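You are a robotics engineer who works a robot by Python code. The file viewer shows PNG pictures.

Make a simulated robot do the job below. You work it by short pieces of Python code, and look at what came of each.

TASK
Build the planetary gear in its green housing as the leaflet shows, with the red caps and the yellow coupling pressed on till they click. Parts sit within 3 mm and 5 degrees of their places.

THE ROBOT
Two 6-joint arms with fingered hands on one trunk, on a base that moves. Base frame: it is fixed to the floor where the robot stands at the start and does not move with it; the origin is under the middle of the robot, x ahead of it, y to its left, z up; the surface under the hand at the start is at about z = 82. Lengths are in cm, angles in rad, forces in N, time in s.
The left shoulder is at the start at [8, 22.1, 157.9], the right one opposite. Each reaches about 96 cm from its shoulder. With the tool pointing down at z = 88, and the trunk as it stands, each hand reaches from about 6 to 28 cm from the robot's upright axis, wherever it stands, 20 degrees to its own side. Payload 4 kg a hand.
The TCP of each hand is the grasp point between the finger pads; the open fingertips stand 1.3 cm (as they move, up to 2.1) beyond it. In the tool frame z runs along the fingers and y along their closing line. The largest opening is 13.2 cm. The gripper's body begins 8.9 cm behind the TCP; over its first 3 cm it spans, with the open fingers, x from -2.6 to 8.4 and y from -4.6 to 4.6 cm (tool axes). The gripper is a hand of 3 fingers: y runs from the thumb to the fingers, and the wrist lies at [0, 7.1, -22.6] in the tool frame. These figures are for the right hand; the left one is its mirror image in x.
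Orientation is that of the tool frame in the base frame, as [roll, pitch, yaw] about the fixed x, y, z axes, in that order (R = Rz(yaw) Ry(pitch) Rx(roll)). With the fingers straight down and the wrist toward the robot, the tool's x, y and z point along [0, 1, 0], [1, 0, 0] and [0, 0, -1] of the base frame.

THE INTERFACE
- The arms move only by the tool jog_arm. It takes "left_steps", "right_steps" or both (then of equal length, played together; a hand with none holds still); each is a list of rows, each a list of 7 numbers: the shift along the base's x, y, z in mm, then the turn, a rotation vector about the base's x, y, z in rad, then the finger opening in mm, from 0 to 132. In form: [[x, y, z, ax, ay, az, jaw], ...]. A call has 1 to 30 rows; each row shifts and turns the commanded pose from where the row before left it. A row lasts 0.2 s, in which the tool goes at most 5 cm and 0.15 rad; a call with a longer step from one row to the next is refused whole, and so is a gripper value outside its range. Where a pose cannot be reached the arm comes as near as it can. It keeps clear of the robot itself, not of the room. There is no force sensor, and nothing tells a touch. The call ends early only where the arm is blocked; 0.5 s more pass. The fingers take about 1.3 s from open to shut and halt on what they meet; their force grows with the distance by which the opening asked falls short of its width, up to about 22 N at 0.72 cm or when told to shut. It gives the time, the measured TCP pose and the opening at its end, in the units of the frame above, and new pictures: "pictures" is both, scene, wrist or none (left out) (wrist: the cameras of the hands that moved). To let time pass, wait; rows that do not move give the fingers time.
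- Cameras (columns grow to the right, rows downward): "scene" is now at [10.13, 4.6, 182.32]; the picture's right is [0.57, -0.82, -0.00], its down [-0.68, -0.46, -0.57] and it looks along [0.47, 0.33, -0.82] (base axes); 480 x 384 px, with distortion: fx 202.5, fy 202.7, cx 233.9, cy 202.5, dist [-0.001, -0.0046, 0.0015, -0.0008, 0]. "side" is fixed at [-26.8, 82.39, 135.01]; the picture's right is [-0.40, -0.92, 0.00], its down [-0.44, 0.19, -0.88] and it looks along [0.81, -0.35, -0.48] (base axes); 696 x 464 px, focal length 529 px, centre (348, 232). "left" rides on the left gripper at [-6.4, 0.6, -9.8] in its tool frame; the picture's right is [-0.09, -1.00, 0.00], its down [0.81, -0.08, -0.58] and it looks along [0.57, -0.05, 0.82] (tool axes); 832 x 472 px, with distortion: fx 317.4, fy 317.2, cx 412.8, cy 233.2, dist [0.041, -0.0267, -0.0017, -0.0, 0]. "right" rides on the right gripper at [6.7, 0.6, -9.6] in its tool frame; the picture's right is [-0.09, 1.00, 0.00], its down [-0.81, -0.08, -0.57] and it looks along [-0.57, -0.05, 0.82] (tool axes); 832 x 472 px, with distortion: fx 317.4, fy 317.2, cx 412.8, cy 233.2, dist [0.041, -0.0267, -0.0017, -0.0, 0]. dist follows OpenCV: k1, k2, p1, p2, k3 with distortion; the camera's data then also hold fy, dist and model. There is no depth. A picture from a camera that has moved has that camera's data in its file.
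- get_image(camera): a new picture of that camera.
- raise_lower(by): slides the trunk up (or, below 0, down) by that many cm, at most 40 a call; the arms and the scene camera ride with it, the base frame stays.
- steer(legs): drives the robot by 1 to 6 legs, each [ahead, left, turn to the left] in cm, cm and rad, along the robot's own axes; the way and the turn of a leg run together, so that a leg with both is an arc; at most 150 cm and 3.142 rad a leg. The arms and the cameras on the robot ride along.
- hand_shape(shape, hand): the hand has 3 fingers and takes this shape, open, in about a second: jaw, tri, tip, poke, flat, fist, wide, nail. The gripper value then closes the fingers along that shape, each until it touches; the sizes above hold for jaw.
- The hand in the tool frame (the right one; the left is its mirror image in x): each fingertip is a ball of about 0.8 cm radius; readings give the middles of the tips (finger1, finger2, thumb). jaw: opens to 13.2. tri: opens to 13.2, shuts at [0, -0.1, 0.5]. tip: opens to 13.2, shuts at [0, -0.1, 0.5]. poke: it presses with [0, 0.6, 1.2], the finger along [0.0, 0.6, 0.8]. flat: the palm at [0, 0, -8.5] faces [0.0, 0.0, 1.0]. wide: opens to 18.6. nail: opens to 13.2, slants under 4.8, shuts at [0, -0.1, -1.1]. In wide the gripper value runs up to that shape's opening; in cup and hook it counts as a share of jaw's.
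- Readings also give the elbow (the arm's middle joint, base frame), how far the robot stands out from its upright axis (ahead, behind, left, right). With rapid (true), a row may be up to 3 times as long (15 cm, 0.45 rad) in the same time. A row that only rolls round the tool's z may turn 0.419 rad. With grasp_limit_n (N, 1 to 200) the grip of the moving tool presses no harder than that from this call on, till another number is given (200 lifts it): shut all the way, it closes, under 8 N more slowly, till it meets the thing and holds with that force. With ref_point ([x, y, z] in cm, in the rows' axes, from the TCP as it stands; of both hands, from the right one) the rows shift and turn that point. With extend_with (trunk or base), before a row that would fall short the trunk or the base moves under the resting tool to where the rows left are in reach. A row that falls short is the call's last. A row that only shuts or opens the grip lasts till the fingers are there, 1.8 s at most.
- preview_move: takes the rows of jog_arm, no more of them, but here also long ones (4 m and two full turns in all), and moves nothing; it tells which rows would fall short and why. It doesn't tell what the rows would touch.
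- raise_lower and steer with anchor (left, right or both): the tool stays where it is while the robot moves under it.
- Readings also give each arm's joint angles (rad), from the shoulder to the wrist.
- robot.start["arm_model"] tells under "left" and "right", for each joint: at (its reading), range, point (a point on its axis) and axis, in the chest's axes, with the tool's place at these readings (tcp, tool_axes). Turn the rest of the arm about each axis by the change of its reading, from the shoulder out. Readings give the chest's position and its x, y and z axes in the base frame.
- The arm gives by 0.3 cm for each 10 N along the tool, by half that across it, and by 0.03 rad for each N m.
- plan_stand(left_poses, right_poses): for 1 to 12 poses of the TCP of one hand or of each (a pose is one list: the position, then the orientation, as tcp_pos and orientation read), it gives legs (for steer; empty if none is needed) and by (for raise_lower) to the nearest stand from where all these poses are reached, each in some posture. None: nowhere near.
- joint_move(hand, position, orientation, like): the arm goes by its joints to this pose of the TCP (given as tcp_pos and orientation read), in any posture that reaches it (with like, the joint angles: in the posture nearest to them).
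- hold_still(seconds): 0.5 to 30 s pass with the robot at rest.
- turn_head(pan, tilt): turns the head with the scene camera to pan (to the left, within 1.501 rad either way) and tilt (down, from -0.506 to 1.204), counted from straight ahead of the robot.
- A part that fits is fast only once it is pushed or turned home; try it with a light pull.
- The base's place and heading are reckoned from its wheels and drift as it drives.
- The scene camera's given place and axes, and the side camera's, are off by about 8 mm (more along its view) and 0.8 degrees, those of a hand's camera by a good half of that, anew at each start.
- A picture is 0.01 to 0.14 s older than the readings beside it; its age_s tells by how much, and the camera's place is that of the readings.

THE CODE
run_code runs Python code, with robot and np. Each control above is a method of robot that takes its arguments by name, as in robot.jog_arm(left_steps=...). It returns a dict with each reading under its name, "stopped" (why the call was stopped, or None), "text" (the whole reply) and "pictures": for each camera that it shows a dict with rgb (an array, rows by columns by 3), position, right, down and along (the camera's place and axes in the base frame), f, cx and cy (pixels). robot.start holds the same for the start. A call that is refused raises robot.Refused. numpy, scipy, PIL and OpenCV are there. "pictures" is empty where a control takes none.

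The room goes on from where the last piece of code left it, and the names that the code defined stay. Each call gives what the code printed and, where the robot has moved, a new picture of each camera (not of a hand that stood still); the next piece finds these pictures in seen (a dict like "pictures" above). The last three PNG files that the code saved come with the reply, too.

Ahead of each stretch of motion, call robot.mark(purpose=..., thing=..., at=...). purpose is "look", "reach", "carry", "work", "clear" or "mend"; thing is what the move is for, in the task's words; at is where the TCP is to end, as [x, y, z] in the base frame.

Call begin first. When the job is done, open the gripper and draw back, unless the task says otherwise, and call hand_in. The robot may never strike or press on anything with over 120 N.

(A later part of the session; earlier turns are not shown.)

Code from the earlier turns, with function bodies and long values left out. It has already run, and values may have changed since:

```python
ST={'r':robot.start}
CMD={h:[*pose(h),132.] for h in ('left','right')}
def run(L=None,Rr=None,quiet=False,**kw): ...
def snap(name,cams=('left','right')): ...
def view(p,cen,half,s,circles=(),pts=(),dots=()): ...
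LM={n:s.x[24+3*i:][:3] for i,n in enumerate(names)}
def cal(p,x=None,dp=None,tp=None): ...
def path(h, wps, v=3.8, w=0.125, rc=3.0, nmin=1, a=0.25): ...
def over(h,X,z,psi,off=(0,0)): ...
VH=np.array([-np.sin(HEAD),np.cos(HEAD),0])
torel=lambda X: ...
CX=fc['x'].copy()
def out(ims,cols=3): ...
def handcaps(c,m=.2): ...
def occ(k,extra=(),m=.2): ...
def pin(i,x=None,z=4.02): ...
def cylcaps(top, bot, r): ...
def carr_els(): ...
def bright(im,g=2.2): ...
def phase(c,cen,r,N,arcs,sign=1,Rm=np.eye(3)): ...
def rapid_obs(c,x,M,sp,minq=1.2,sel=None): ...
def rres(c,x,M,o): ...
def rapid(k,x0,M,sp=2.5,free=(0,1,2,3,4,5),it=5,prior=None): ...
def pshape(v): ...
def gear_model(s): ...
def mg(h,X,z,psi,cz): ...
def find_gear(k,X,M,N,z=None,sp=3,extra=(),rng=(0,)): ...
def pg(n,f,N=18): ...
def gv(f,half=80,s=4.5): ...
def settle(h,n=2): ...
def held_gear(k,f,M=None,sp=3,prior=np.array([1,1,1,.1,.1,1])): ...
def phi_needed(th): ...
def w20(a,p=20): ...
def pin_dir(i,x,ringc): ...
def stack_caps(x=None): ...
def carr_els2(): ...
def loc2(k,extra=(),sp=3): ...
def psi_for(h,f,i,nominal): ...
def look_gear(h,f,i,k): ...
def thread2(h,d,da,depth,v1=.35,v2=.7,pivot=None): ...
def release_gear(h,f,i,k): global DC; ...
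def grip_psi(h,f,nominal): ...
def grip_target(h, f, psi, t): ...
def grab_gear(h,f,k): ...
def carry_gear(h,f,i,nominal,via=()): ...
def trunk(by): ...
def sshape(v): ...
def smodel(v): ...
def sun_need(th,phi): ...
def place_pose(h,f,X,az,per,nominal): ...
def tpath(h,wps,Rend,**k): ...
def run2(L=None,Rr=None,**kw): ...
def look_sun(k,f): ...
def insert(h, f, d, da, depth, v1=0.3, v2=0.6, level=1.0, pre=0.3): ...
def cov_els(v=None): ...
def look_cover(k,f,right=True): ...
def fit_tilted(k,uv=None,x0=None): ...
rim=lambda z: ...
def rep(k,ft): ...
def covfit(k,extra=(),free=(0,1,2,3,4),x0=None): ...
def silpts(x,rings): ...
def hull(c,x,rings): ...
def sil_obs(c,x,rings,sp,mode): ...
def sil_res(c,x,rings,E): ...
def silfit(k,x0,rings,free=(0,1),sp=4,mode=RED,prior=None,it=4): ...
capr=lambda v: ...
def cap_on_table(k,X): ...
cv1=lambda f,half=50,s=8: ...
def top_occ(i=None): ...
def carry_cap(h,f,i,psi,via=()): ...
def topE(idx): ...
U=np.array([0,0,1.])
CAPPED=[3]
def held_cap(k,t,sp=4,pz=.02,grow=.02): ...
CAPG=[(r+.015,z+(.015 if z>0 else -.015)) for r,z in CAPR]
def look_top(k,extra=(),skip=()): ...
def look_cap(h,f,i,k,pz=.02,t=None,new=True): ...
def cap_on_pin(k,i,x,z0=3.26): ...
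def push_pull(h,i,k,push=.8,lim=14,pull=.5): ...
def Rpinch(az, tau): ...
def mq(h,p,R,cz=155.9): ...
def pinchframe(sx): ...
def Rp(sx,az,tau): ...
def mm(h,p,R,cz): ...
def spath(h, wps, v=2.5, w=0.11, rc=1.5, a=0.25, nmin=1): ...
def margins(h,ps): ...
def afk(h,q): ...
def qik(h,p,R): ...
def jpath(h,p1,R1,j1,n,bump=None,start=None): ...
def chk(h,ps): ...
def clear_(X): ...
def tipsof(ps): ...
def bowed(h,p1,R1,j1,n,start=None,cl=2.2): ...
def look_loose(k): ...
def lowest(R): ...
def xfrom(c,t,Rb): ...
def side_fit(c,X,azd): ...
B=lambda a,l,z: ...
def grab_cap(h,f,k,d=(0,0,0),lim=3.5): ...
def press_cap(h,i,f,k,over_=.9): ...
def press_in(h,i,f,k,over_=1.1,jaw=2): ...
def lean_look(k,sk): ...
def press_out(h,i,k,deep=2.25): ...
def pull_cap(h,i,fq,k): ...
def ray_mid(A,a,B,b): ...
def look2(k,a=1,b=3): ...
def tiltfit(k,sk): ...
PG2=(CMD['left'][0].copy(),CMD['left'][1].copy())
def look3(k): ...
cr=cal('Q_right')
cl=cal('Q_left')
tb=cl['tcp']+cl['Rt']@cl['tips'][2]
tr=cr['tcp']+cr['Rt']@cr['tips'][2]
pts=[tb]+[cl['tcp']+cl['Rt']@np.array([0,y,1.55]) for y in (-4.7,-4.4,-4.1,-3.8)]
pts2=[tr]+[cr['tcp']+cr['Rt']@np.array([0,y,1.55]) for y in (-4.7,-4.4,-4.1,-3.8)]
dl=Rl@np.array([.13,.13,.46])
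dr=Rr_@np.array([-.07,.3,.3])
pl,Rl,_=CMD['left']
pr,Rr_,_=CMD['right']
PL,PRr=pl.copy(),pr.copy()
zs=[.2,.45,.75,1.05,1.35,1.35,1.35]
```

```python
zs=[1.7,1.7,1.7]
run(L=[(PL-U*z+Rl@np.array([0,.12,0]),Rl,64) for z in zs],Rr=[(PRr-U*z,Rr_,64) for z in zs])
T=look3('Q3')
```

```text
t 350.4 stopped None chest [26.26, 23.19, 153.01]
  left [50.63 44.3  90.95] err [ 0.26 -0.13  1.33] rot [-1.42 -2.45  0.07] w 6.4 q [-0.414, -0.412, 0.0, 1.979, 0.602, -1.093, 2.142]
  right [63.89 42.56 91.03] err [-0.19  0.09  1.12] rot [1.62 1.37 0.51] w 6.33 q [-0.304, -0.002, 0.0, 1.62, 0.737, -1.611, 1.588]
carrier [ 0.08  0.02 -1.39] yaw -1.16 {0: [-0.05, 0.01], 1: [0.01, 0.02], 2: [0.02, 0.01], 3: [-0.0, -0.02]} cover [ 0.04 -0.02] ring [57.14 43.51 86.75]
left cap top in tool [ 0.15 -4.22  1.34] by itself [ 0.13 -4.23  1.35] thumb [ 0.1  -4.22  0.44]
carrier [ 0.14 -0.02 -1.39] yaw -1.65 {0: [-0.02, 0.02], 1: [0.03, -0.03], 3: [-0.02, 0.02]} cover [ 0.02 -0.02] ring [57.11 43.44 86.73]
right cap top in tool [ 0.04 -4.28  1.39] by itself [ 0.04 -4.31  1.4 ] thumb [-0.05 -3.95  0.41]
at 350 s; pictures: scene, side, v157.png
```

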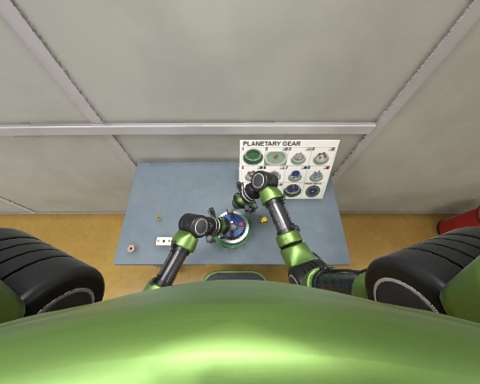

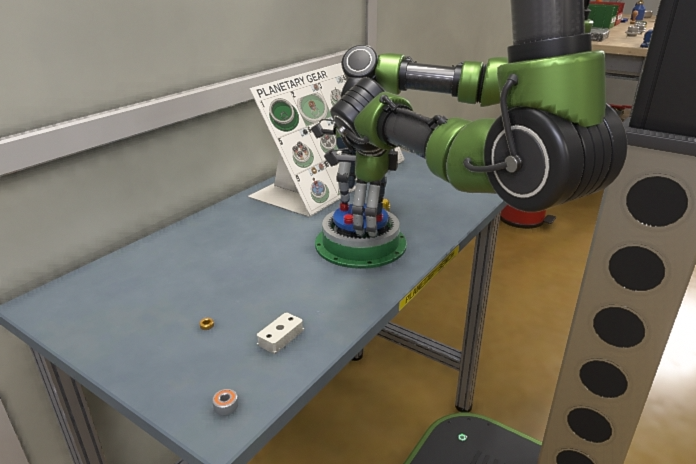

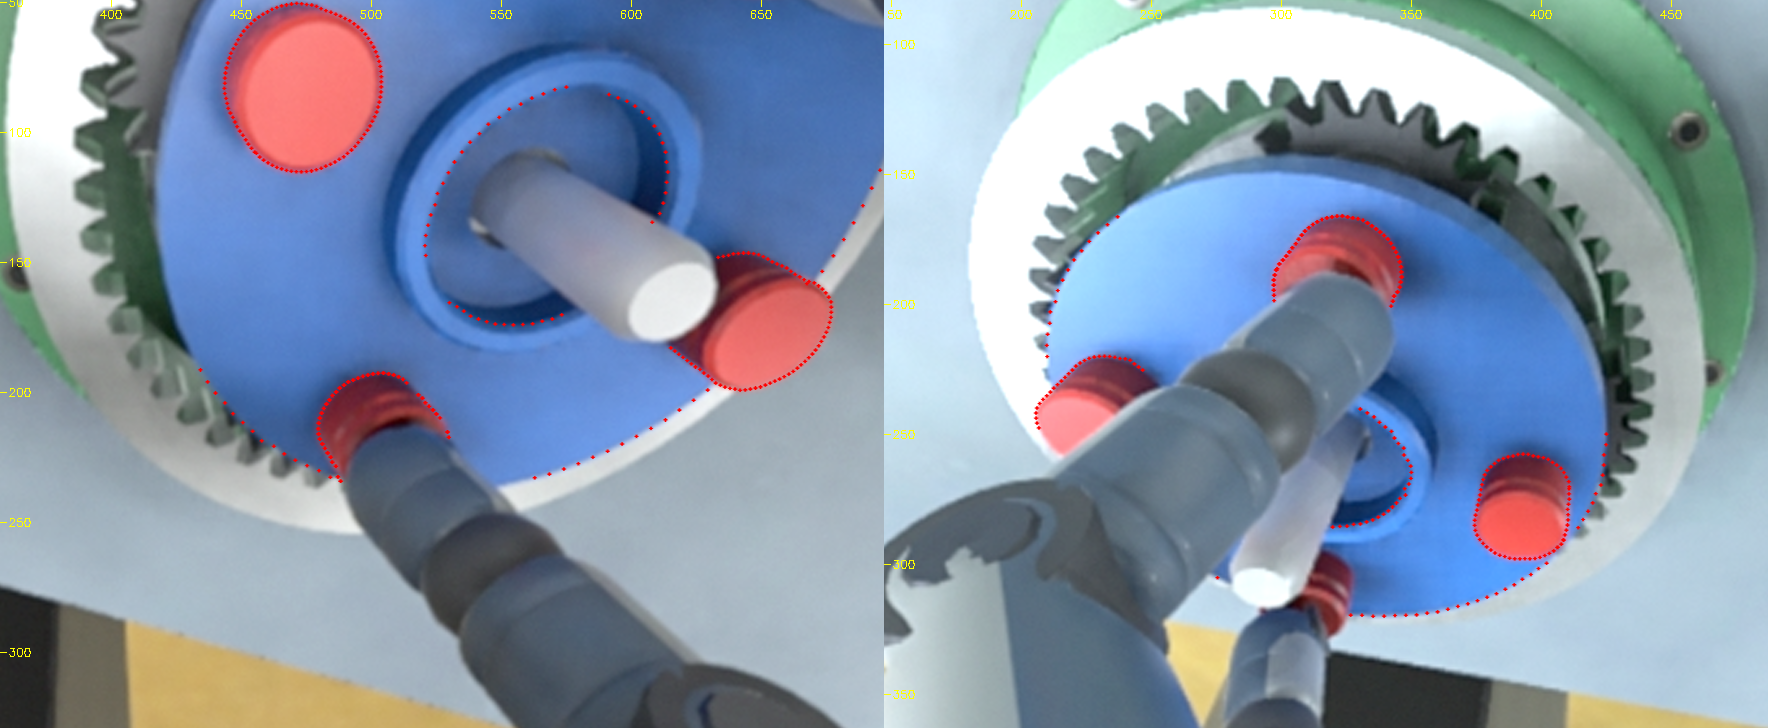

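```python
Kc=np.array([68.49,32.63,84.58]);print(torel(Kc))
p2,R2=PG2;p2=p2+R2@np.array([0,-.05,0])-U*.05
dy=np.radians(1.2);p2=p2+np.cross(U,pin(2,z=0)-CX[:3])*dy
robot.mark(purpose='work',thing='red caps',at=list(p2))
up=[1.2,.6,0,-.5]
L=[(PL-U*z,Rl,64) for z in up];Rr=[(PRr-U*z,Rr_,64) for z in up]
sv={h:list(CMD[h]) for h in CMD};CMD['left']=list(L[-1]);CMD['right']=list(Rr[-1])
L+=path('left',[(np.r_[p2[:2],PL[2]+.6],87,21),(p2,87,20)],rc=.7,v=1.2,w=.07)
Rr+=path('right',[(PRr+U*1.2-VH*4,78,60),(over('right',Kc,91,100),100,46),(over('right',Kc,88.6,100),100,44)],rc=2,v=2.6)
for h in sv: CMD[h]=sv[h]
print(len(L),len(Rr),[round(x[2]) for x in L])
run2(L,Rr)
CAPPED[:]=[3,1,0]
snap('Q4',['left','right']);g,fc=look_top('Q4_left',cylcaps(pin(2,z=4.4),pin(2,z=3.3),.95),skip=(2,));fq=cap_on_pin('Q4_left',2,fc['x'])
CX[5]=fc['x'][5];CX[:3]=LM['ring']+fc['c']-g['c']
```

```text
[ 40.71 -14.25  84.58]
12 10 [64, 64, 64, 64, 61, 53, 45, 37, 29, 21, 20, 20]
t 353.2 stopped None chest [26.74, 23.53, 152.89]
  left [53.79 41.42 90.2 ] err [-0.03  0.07  0.27] rot [-0.03 -0.14  0.05] w 2.02 q [-0.513, -0.258, 0.0, 1.857, 0.641, -1.3, 1.946]
  right [68.61 32.58 88.5 ] err [ 0.12 -0.05 -0.1 ] rot [-0.11  0.02  0.2 ] w 4.36 q [-0.037, -0.178, 0.0, 1.735, 0.686, -1.426, 1.726]
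carrier [ 0.11  0.   -1.39] yaw -2.30 {1: [-0.01, 0.0], 3: [-0.0, 0.0]} cover [ 0.03 -0.01] ring [57.09 43.55 86.75]
cap 2 bottom above plate 3.08 lateral [-0.06 -0.04] tool [0.15 0.19 1.8 ] rms 0.41 n 67
at 353 s; pictures: scene, right, left, side
```

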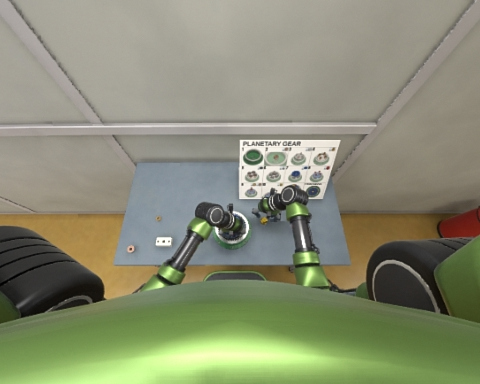

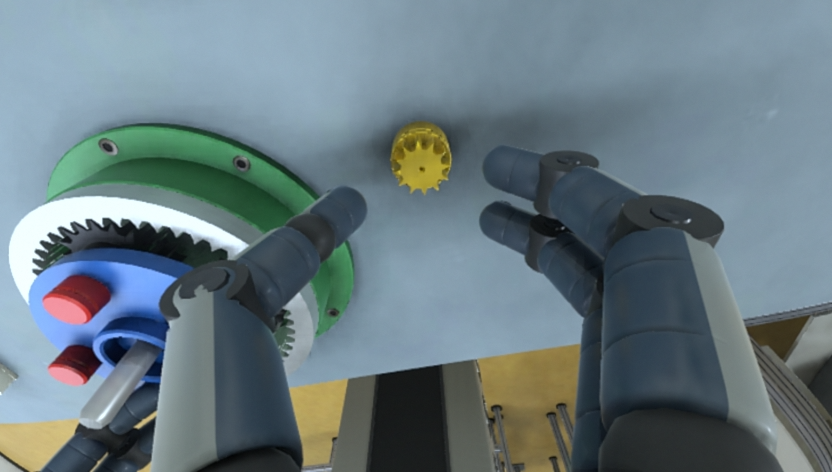

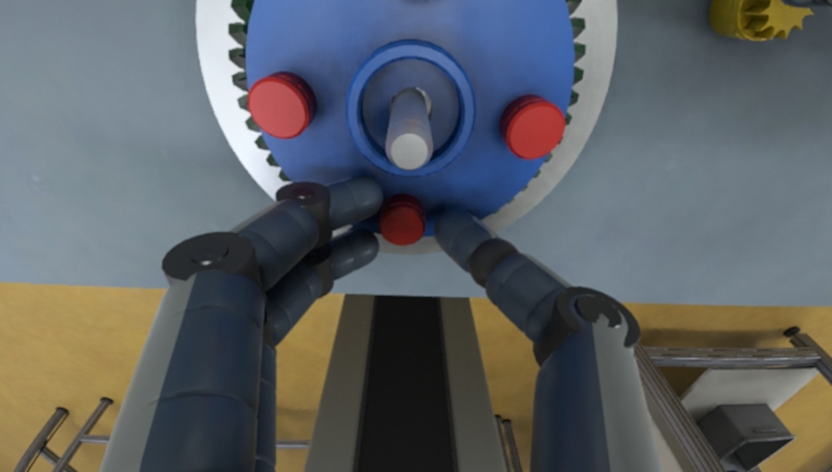

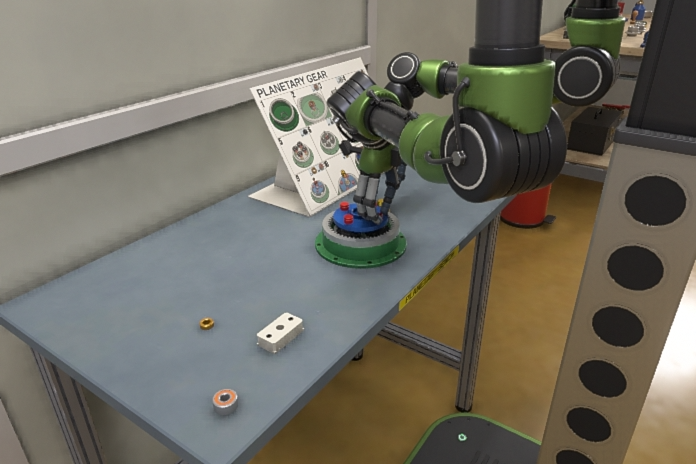

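```python
fq['t'][2]=1.76
g,fc,f2=pull_cap('left',2,fq,'Q5')
```

```text
t 355.1 stopped None chest [26.77, 23.53, 152.88]
  left [53.87 41.29 90.41] err [ 0.05 -0.06  0.16] rot [ 0.08 -0.08 -0.  ] w 1.03 q [-0.511, -0.26, 0.0, 1.862, 0.639, -1.306, 1.948]
[[-1.18, 1.2, 0.53], [1.18, 1.47, 0.51], [-0.03, -1.39, 0.4]]
carrier [ 0.11 -0.   -1.39] yaw -2.47 {1: [-0.0, 0.0], 3: [-0.01, 0.0]} cover [ 0.03 -0.01] ring [57.07 43.47 86.79]
cap 2 bottom above plate 3.50 lateral [-0.13 -0.  ] tool [0.23 0.23 1.53] rms 0.50 n 49
at 355 s; pictures: scene, left, side, v158.png
```

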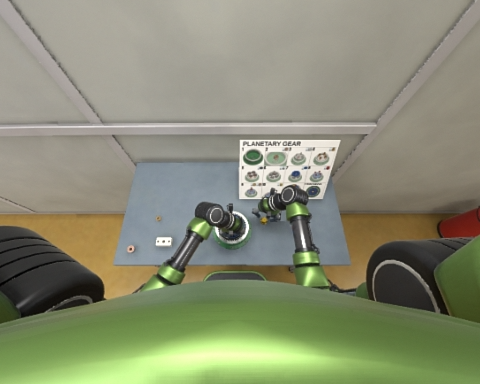

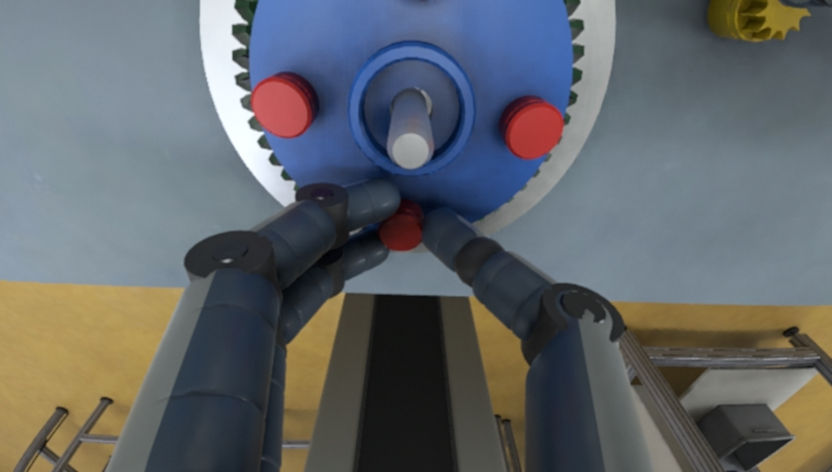

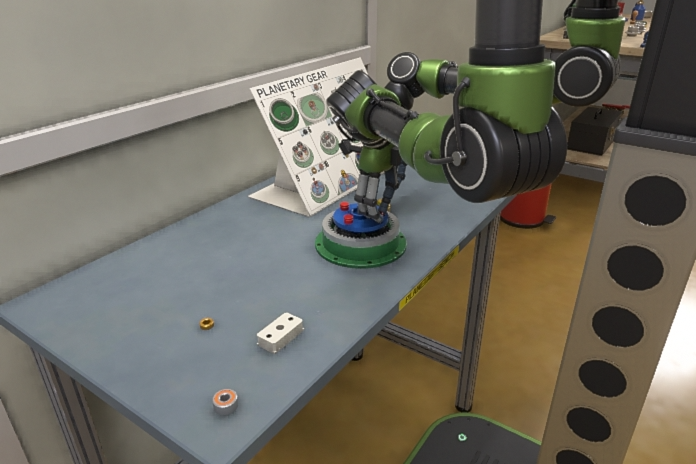

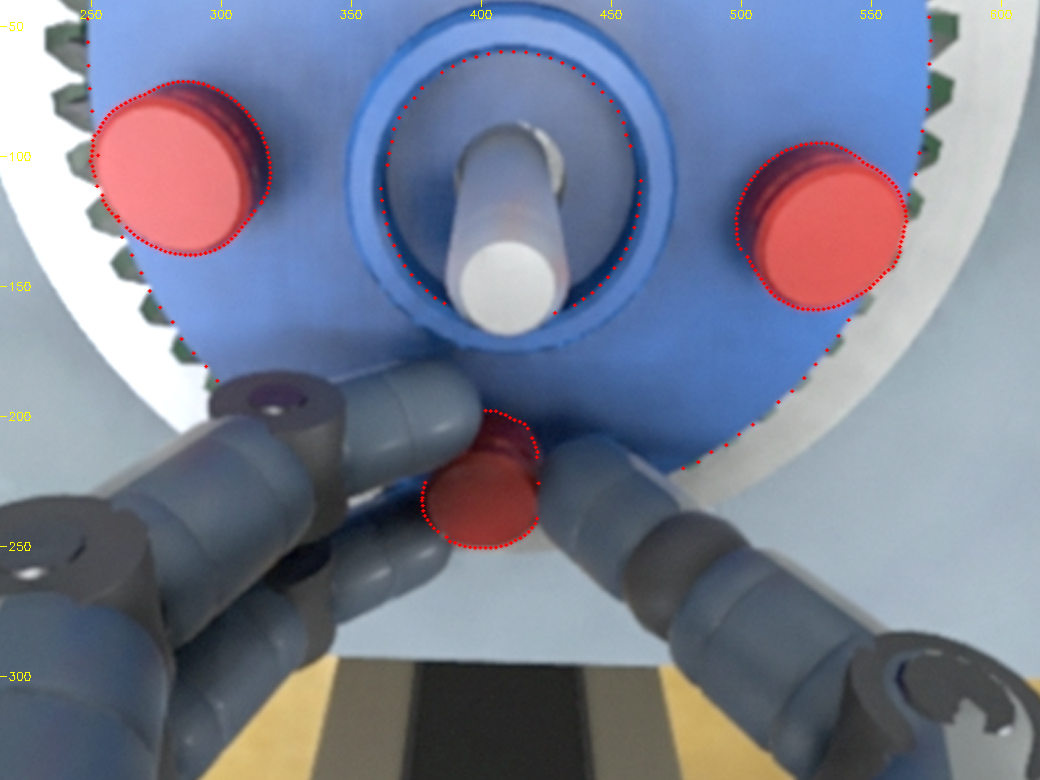

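```python
def relift(h,i,k,t,top=4.3,end=.85):
    p,R,j=CMD[h];key='L' if h=='left' else 'Rr'
    robot.mark(purpose='mend',thing='red cap',at=list(p+U*end))
    run(**{key:[(p+U*z,R,j) for z in (.5,1.5,2.9,top-.3,top,3.6,2.4,1.4,end)]},grasp_limit_n=3.5)
    print(ST['r'][h+'_fingertips'])
    return look_cap(h,dict(t=np.array(t)),i,k,pz=.008)
f,g,fc,d=relift('left',2,'R1',[.2,.23,1.5])
```

```text
t 357.4 stopped None chest [26.76, 23.53, 152.88]
  left [53.95 41.37 91.24] err [0.13 0.02 0.14] rot [ 0.08 -0.08 -0.  ] w 0.93 q [-0.513, -0.258, 0.0, 1.887, 0.635, -1.325, 1.965]
[[-1.18, 1.2, 0.53], [1.18, 1.47, 0.51], [-0.04, -1.3, 0.39]]
held cap c [53.623, 41.544, 89.729] tool [0.224, 0.249, 1.511] tilt [-0.8, 0.2] rms 0.70 n 46
carrier [ 0.11 -0.   -1.39] yaw -2.42 {1: [-0.01, 0.0], 3: [-0.01, 0.0]} cover [ 0.02 -0.01] ring [57.1  43.52 86.7 ]
pin top - cap bottom [ 0.08  0.04 -0.4 ] tilt base [0.6 0.5]
at 357 s; pictures: scene, left, side, v159.png
```

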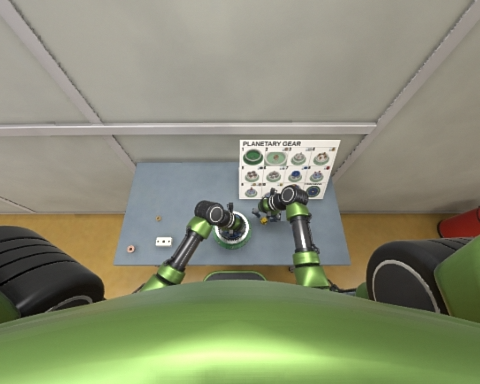

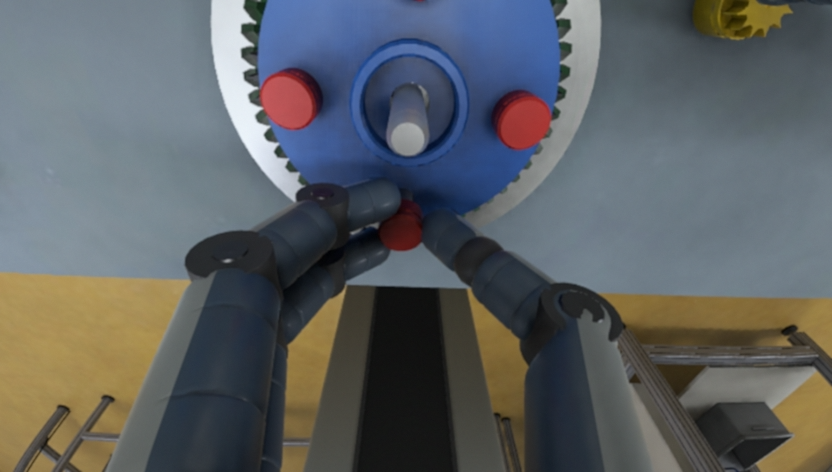

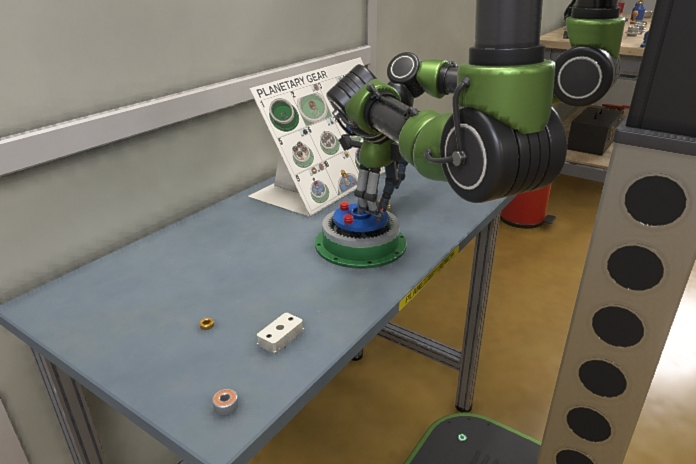

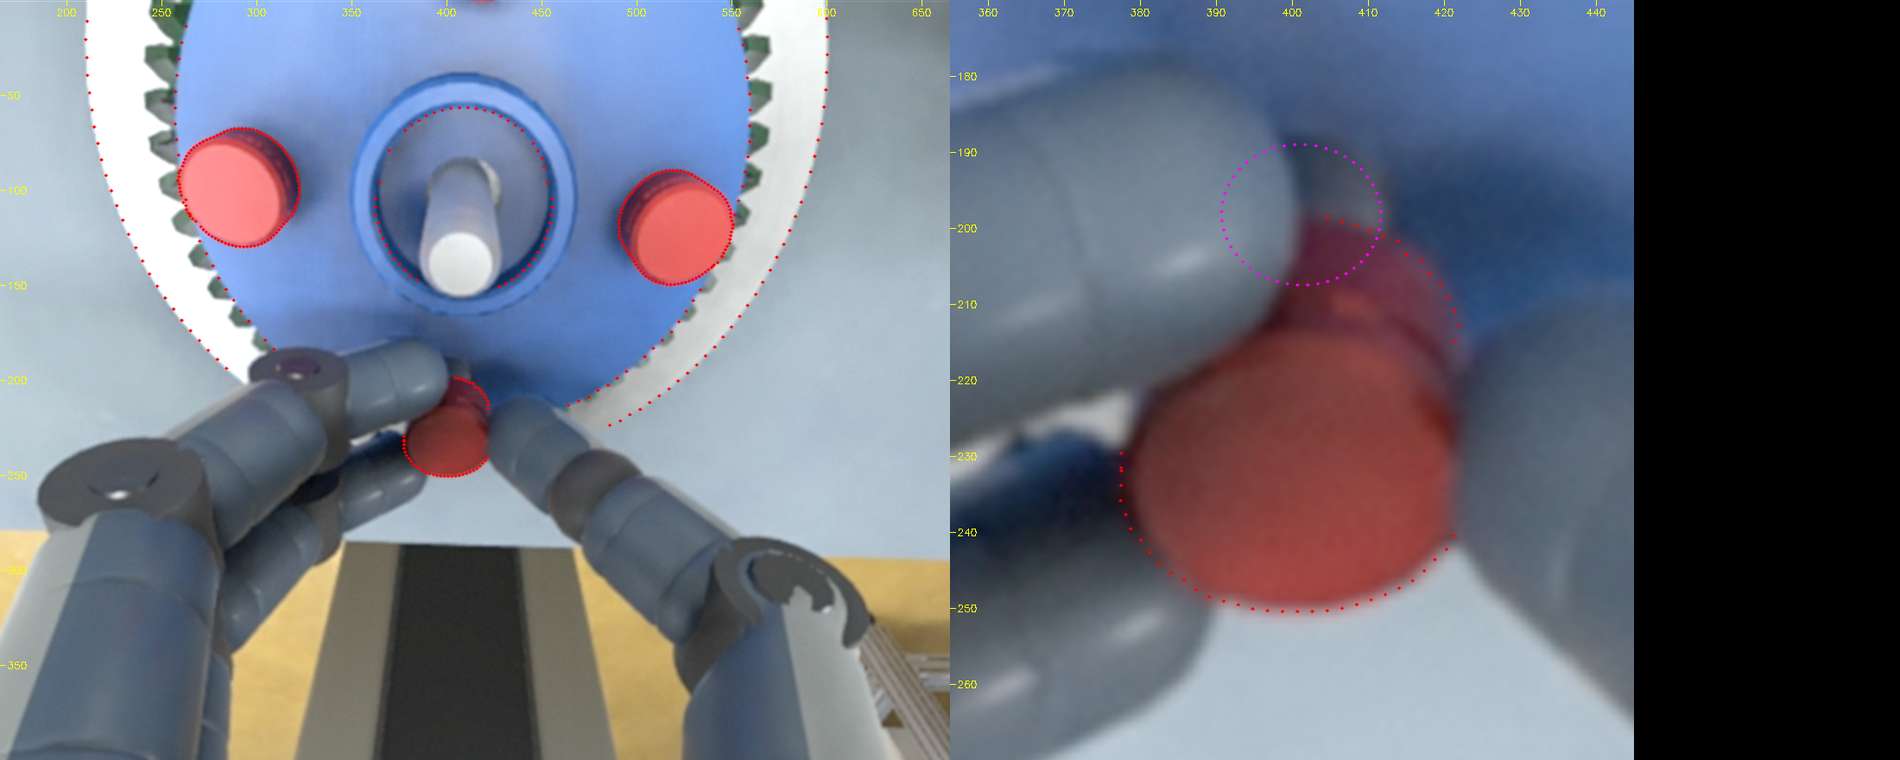

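```python
robot.mark(purpose='mend',thing='red cap',at=list(CMD['left'][0]+[0,0,d[2]-.78]))
run(L=insert('left',f,d*[.6,.6,1],0,.82,v1=.3,level=0))
f,g,fc,d=look_cap('left',f,2,'R2',pz=.008)
CX[5]=fc['x'][5];CX[:3]=LM['ring']+fc['c']-g['c']
PG2=(CMD['left'][0].copy(),CMD['left'][1].copy())
```

```text
t 358.9 stopped None chest [26.76, 23.53, 152.88]
  left [53.9  41.33 90.11] err [ 0.04 -0.05  0.23] rot [-0.03 -0.14  0.05] w 0.93 q [-0.513, -0.257, 0.0, 1.852, 0.641, -1.299, 1.944]
held cap c [53.629, 41.573, 88.628] tool [0.228, 0.26, 1.52] tilt [-0.5, 0.3] rms 0.65 n 41
carrier [ 0.11 -0.   -1.39] yaw -2.22 {1: [-0.01, 0.0], 3: [-0.01, 0.0]} cover [ 0.03 -0.01] ring [57.08 43.53 86.73]
pin top - cap bottom [0.07 0.01 0.73] tilt base [0.31 0.47]
at 359 s; pictures: scene, left, side, v160.png
```

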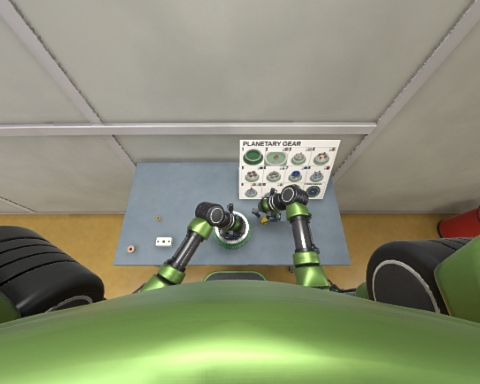

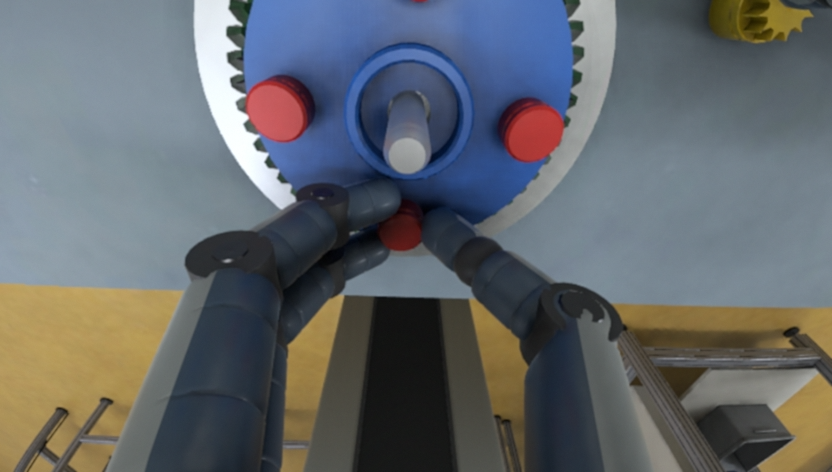

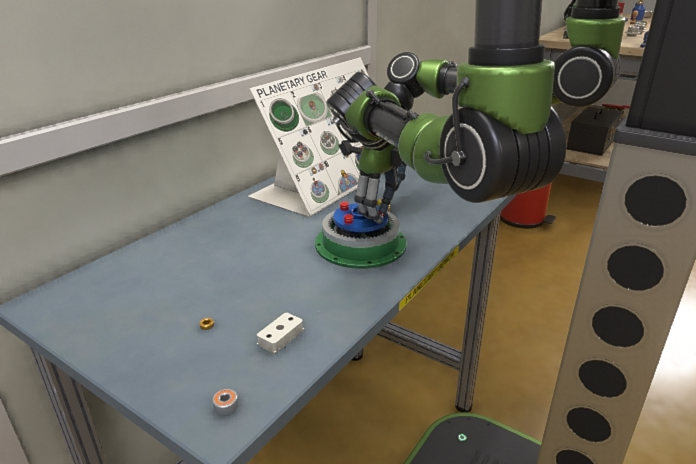

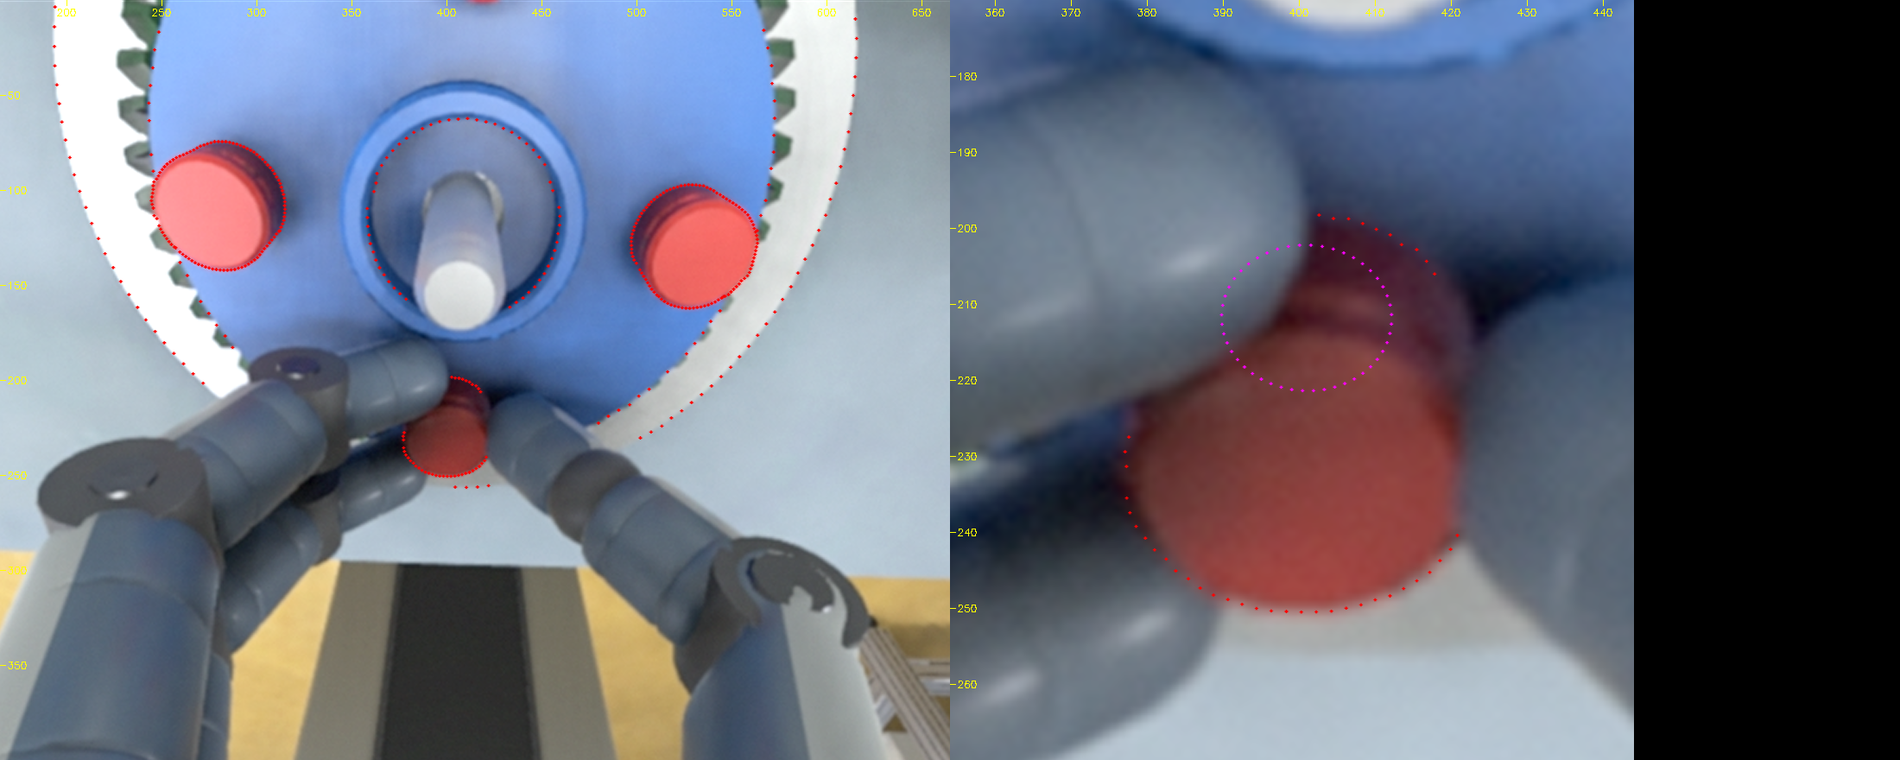

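```python
CAPPED[:]=[3,1,0,2]
p,R,j=CMD['left'];dyaw=np.radians(.6)
TL=PL+np.cross(U,pin(2,z=0)-CX[:3])*dyaw+Rl@np.array([.05,0,0]);TR=PRr+np.cross(U,pin(0,z=0)-CX[:3])*dyaw
robot.mark(purpose='mend',thing='red caps',at=list(TL))
CMD['left'][2]=19
L=[(p,R,19)]+path('left',[(np.r_[p[:2],TL[2]+.7],None,24),(TL+U*.7,108,64),(TL+U*.1,108,64)],rc=.8,v=1.2,w=.07)
CMD['left'][2]=j
pr=CMD['right'][0]
Rr=[tuple(CMD['right'])]+path('right',[(pr+U*4+VH*2,92,50),(TR+U*1.6-VH*2.5,74,64),(TR+U*.1,72,64)],rc=2.5,v=2.4)
print(len(L),len(Rr))
run2(L,Rr,grasp_limit_n=200)
T=look3('R3')
```

```text
9 8
t 362.0 stopped None chest [26.75, 23.57, 152.88]
  left [50.44 44.37 91.57] err [-0.01  0.1   0.15] rot [-0.2  -0.32  0.43] w 6.33 q [-0.445, -0.405, 0.0, 2.005, 0.543, -1.133, 2.215]
  right [63.98 42.57 91.74] err [-0.08  0.06  0.03] rot [0.1  0.03 0.56] w 6.35 q [-0.325, -0.01, 0.0, 1.66, 0.702, -1.627, 1.625]
carrier [ 0.07 -0.03 -1.39] yaw -1.79 {0: [-0.0, 0.02], 1: [0.01, 0.04], 2: [-0.05, -0.04], 3: [0.02, -0.01]} cover [ 0.05 -0.02] ring [57.11 43.56 86.73]
left cap top in tool [ 0.12 -4.32  1.82] by itself [ 0.18 -4.31  1.83] thumb [ 0.04 -4.11  0.44]
carrier [ 0.09 -0.05 -1.39] yaw -2.50 {0: [0.02, 0.02], 1: [0.03, -0.01], 2: [-0.08, -0.04], 3: [0.01, 0.03]} cover [ 0.05 -0.  ] ring [57.16 43.56 86.77]
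right cap top in tool [ 0.05 -4.35  1.88] by itself [ 0.08 -4.35  1.89] thumb [ 0.   -4.12  0.38]
at 362 s; pictures: scene, right, left, side, v161.png
```

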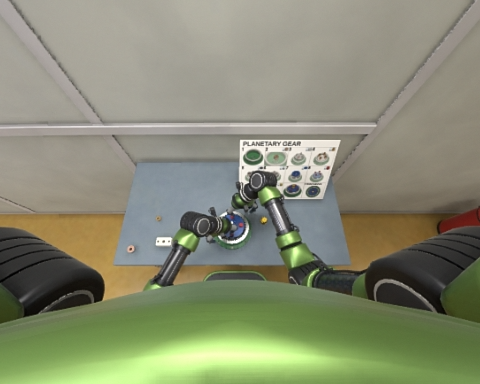

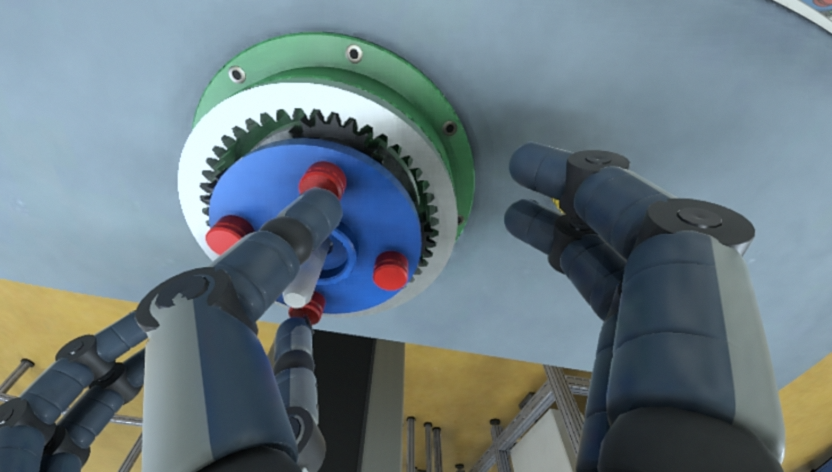

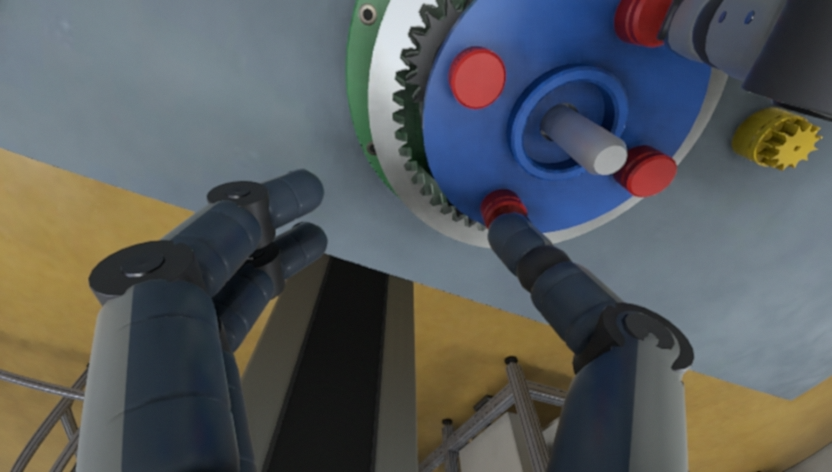

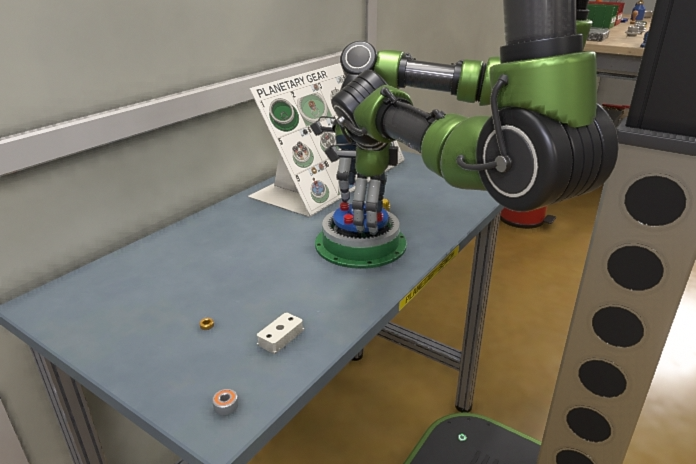

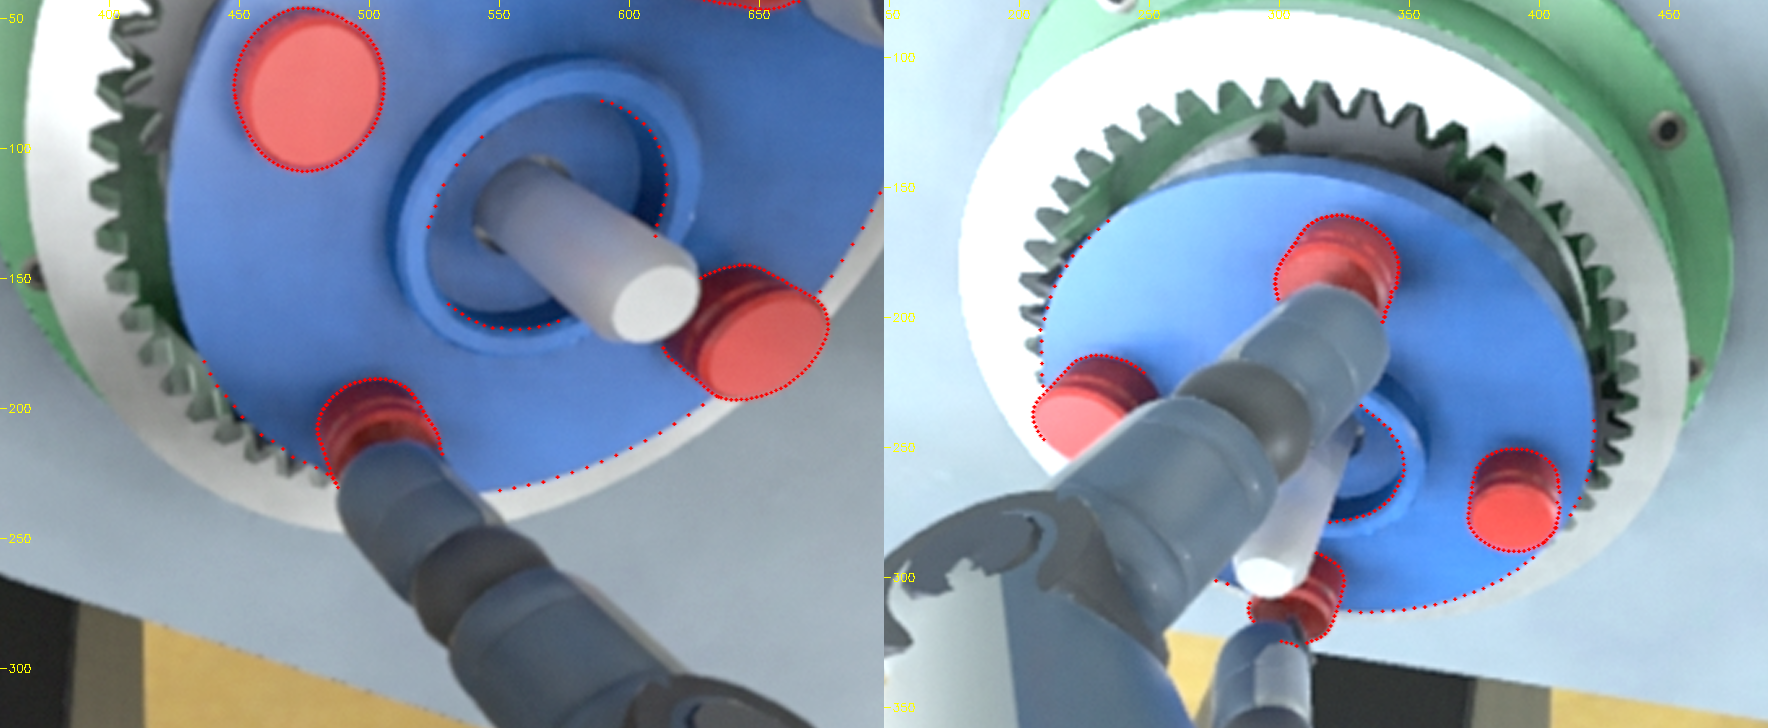

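```python
def cap3d(k,show_=True):
    A={0:[],2:[]}
    for h in ('left','right'):
        kk=k+'_'+h
        import io,contextlib
        with contextlib.redirect_stdout(io.StringIO()): g_,fc_=look_top(kk)
        c=occ(kk,[(LM['ring']+[0,0,1.5],LM['ring']+[0,0,5.2],.6)],m=.05)
        o='right' if h=='left' else 'left';c['caps']=c['caps']+handcaps(cal(k+'_'+o),.15)
        x=fc_['x'];P={}
        for j in range(4):
            try:
                ff=silfit(c,np.r_[pin(j,x,3.22),0,0,0],CAPG,free=(0,1),sp=4);P[j]=(ff['c'],len(ff['E']))
            except Exception as e: pass
        m=(P[1][0]+P[3][0])/2;e2=(P[1][0]-P[3][0]);L_=np.linalg.norm(e2);e2/=L_;e1=np.cross(e2,U)
        for j,s in ((0,4),(2,-4)):
            if j not in P or P[j][1]<15: continue
            dlt=P[j][0]-(m+s*e1);v=P[j][0]+[0,0,.5]-c['position'];t=-v[:2]/v[2]
            A[j].append((np.array([dlt@e1,dlt@e2]),np.array([t@e1[:2],t@e2[:2]])))
            if show_: print(' ',k,h,'cap',j,A[j][-1][0].round(3),'ray',A[j][-1][1].round(2),P[j][1],'span %.2f'%L_)
    for j in A:
        if len(A[j])==2:
            M=np.vstack([np.c_[np.eye(2),t] for d_,t in A[j]]);b=np.concatenate([d_ for d_,t in A[j]]);print(k,'cap',j,'ahead,left,up',np.linalg.lstsq(M,b,rcond=None)[0].round(3))
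for k in ['Q','Q1','Q2','Q3','R3']: cap3d(k)
```

```text
Q left cap 0 [ 0.03 -0.07] ray [ 0.25 -0.57] 47 span 8.08
  Q left cap 2 [-0.02 -0.03] ray [-0.39 -0.56] 52 span 8.08
  Q right cap 0 [-0.01  0.01] ray [-0.56  0.13] 50 span 7.98
  Q right cap 2 [-0.01 -0.02] ray [-1.18  0.13] 33 span 7.98
Q cap 0 ahead,left,up [ 0.02 -0.02  0.08]
Q cap 2 ahead,left,up [-0.01 -0.02  0.01]
  Q1 left cap 0 [ 0.03 -0.08] ray [ 0.27 -0.6 ] 48 span 8.07
  Q1 left cap 2 [-0.02 -0.04] ray [-0.4  -0.59] 50 span 8.07
  Q1 right cap 0 [-0.03  0.01] ray [-0.58  0.16] 47 span 7.97
  Q1 right cap 2 [-0.07 -0.01] ray [-1.22  0.16] 27 span 7.97
Q1 cap 0 ahead,left,up [ 0.02 -0.01  0.09]
Q1 cap 2 ahead,left,up [-0.01 -0.02  0.04]
  Q2 left cap 0 [-0.03  0.06] ray [ 0.28 -0.6 ] 44 span 8.07
  Q2 left cap 2 [ 0.01 -0.  ] ray [-0.41 -0.61] 37 span 8.07
  Q2 right cap 0 [0.01 0.04] ray [-0.59  0.2 ] 48 span 7.97
  Q2 right cap 2 [ 0.07 -0.03] ray [-1.24  0.2 ] 21 span 7.97
Q2 cap 0 ahead,left,up [-0.01  0.04 -0.03]
Q2 cap 2 ahead,left,up [-0.   -0.03 -0.05]
  Q3 left cap 0 [-0.03  0.06] ray [ 0.29 -0.63] 46 span 8.06
  Q3 left cap 2 [ 0.01 -0.01] ray [-0.4  -0.63] 41 span 8.06
  Q3 right cap 0 [0.   0.05] ray [-0.6   0.21] 49 span 7.96
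  Q3 right cap 2 [ 0.04 -0.03] ray [-1.25  0.21] 19 span 7.96
Q3 cap 0 ahead,left,up [-0.02  0.05 -0.03]
Q3 cap 2 ahead,left,up [-0.   -0.03 -0.03]
  R3 left cap 0 [-0.01  0.02] ray [ 0.27 -0.58] 46 span 8.08
  R3 left cap 2 [-0.09 -0.02] ray [-0.4  -0.58] 49 span 8.08
  R3 right cap 0 [0.02 0.02] ray [-0.56  0.17] 51 span 7.98
  R3 right cap 2 [-0.12  0.01] ray [-1.2   0.17] 28 span 7.98
R3 cap 0 ahead,left,up [ 0.    0.01 -0.03]
R3 cap 2 ahead,left,up [-0.08 -0.    0.04]
at 362 s; pictures: none, as the robot has not moved
```

```python
import io,contextlib
def capray(kk,j):
    with contextlib.redirect_stdout(io.StringIO()): g_,fc_=look_top(kk,skip=(j,))
    c=occ(kk,[(LM['ring']+[0,0,1.5],LM['ring']+[0,0,5.2],.6)],m=.05);x=fc_['x'];P={}
    for i in (1,3,j):
        ff=silfit(c,np.r_[pin(i,x,3.22),0,0,0],CAPG,free=(0,1),sp=5);P[i]=ff
    m=(P[1]['c']+P[3]['c'])/2;e2=(P[1]['c']-P[3]['c']);L_=np.linalg.norm(e2);e2/=L_;e1=np.cross(e2,U)
    dlt=P[j]['c']-(m+(4 if j==0 else -4)*e1);v=P[j]['c']+[0,0,.5]-c['position'];t=-v[:2]/v[2]
    print(kk,np.array([dlt@e1,dlt@e2]).round(3),'ray',np.array([t@e1[:2],t@e2[:2]]).round(2),len(P[j]['E']),'span %.2f'%L_)
for kk in ['P5_left','Q4_left','Q5_left','R2_left']: capray(kk,2)
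ims=[]
for kk in ['Q4_left','Q5_left']:
    c=cal(kk);ims.append(view(dict(c,rgb=bright(c['rgb'],2.0)),(405,215),(55,50),8))
out(ims,2)
```

```text
P5_left [-0.04  0.01] ray [-0.64 -0.03] 48 span 8.03
Q4_left [ 0.03 -0.  ] ray [-0.63 -0.03] 67 span 8.03
Q5_left [-0.31  0.05] ray [-0.66 -0.02] 46 span 8.02
R2_left [-0.1  0. ] ray [-0.66 -0.02] 43 span 8.03
at 362 s; pictures: v162.png
```

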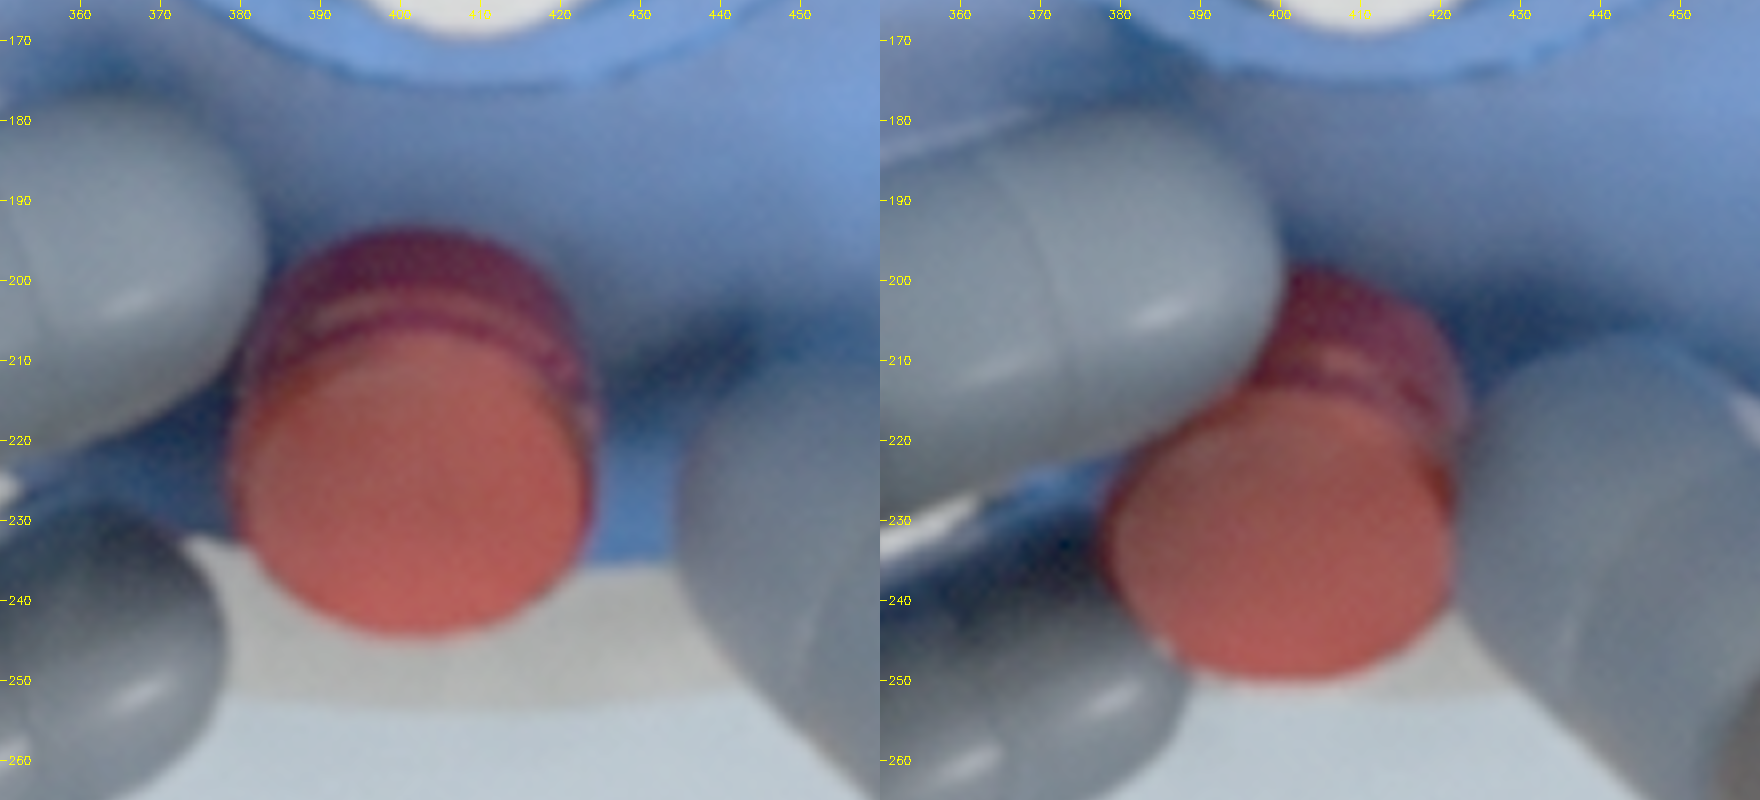

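```python
robot.mark(purpose='work',thing='red caps',at=list(CMD['left'][0]-U*.3))
PL,PRr=CMD['left'][0]-U*.1,CMD['right'][0]-U*.1
zs=[.15,.45,.8,1.2,1.6,2.0,2.3,2.3,2.3]
lp=lambda z:(PL-U*z+Rl@np.array([0,.3,0])*np.clip((z-.2)/2.1,0,1),Rl,64)
rp=lambda z:(PRr-U*z+Rr_@np.array([.05,.08,0])*np.clip((z-.2)/2.1,0,1),Rr_,64)
run(L=[lp(z) for z in zs],Rr=[rp(z) for z in zs])
T=look3('R4');cap3d('R4',False)
```

```text
t 364.2 stopped None chest [26.2, 23.17, 153.05]
  left [50.59 44.15 90.84] err [ 0.37 -0.32  1.82] rot [-1.76 -3.37  0.11] w 6.34 q [-0.407, -0.415, 0.0, 1.972, 0.623, -1.079, 2.119]
  right [63.97 42.59 90.95] err [-0.18  0.09  1.64] rot [2.67 1.91 0.76] w 6.32 q [-0.291, 0.003, 0.0, 1.606, 0.756, -1.614, 1.566]
carrier [ 0.09  0.02 -1.39] yaw -0.94 {0: [-0.02, 0.0], 1: [0.01, 0.03], 2: [-0.01, -0.01], 3: [0.01, -0.01]} cover [ 0.04 -0.01] ring [57.15 43.47 86.69]
left cap top in tool [ 0.07 -4.11  1.32] by itself [ 0.09 -4.11  1.33] thumb [ 0.04 -4.11  0.44]
carrier [ 0.14 -0.02 -1.39] yaw -1.63 {0: [-0.01, 0.01], 1: [0.02, -0.03], 3: [-0.02, 0.02]} cover [ 0.02 -0.02] ring [57.19 43.49 86.72]
right cap top in tool [ 0.09 -4.24  1.38] by itself [ 0.1  -4.26  1.39] thumb [ 0.   -4.12  0.38]
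R4 cap 0 ahead,left,up [-0.01  0.02 -0.02]
R4 cap 2 ahead,left,up [-0.05 -0.04 -0.05]
at 364 s; pictures: scene, right, left, side, v163.png
```

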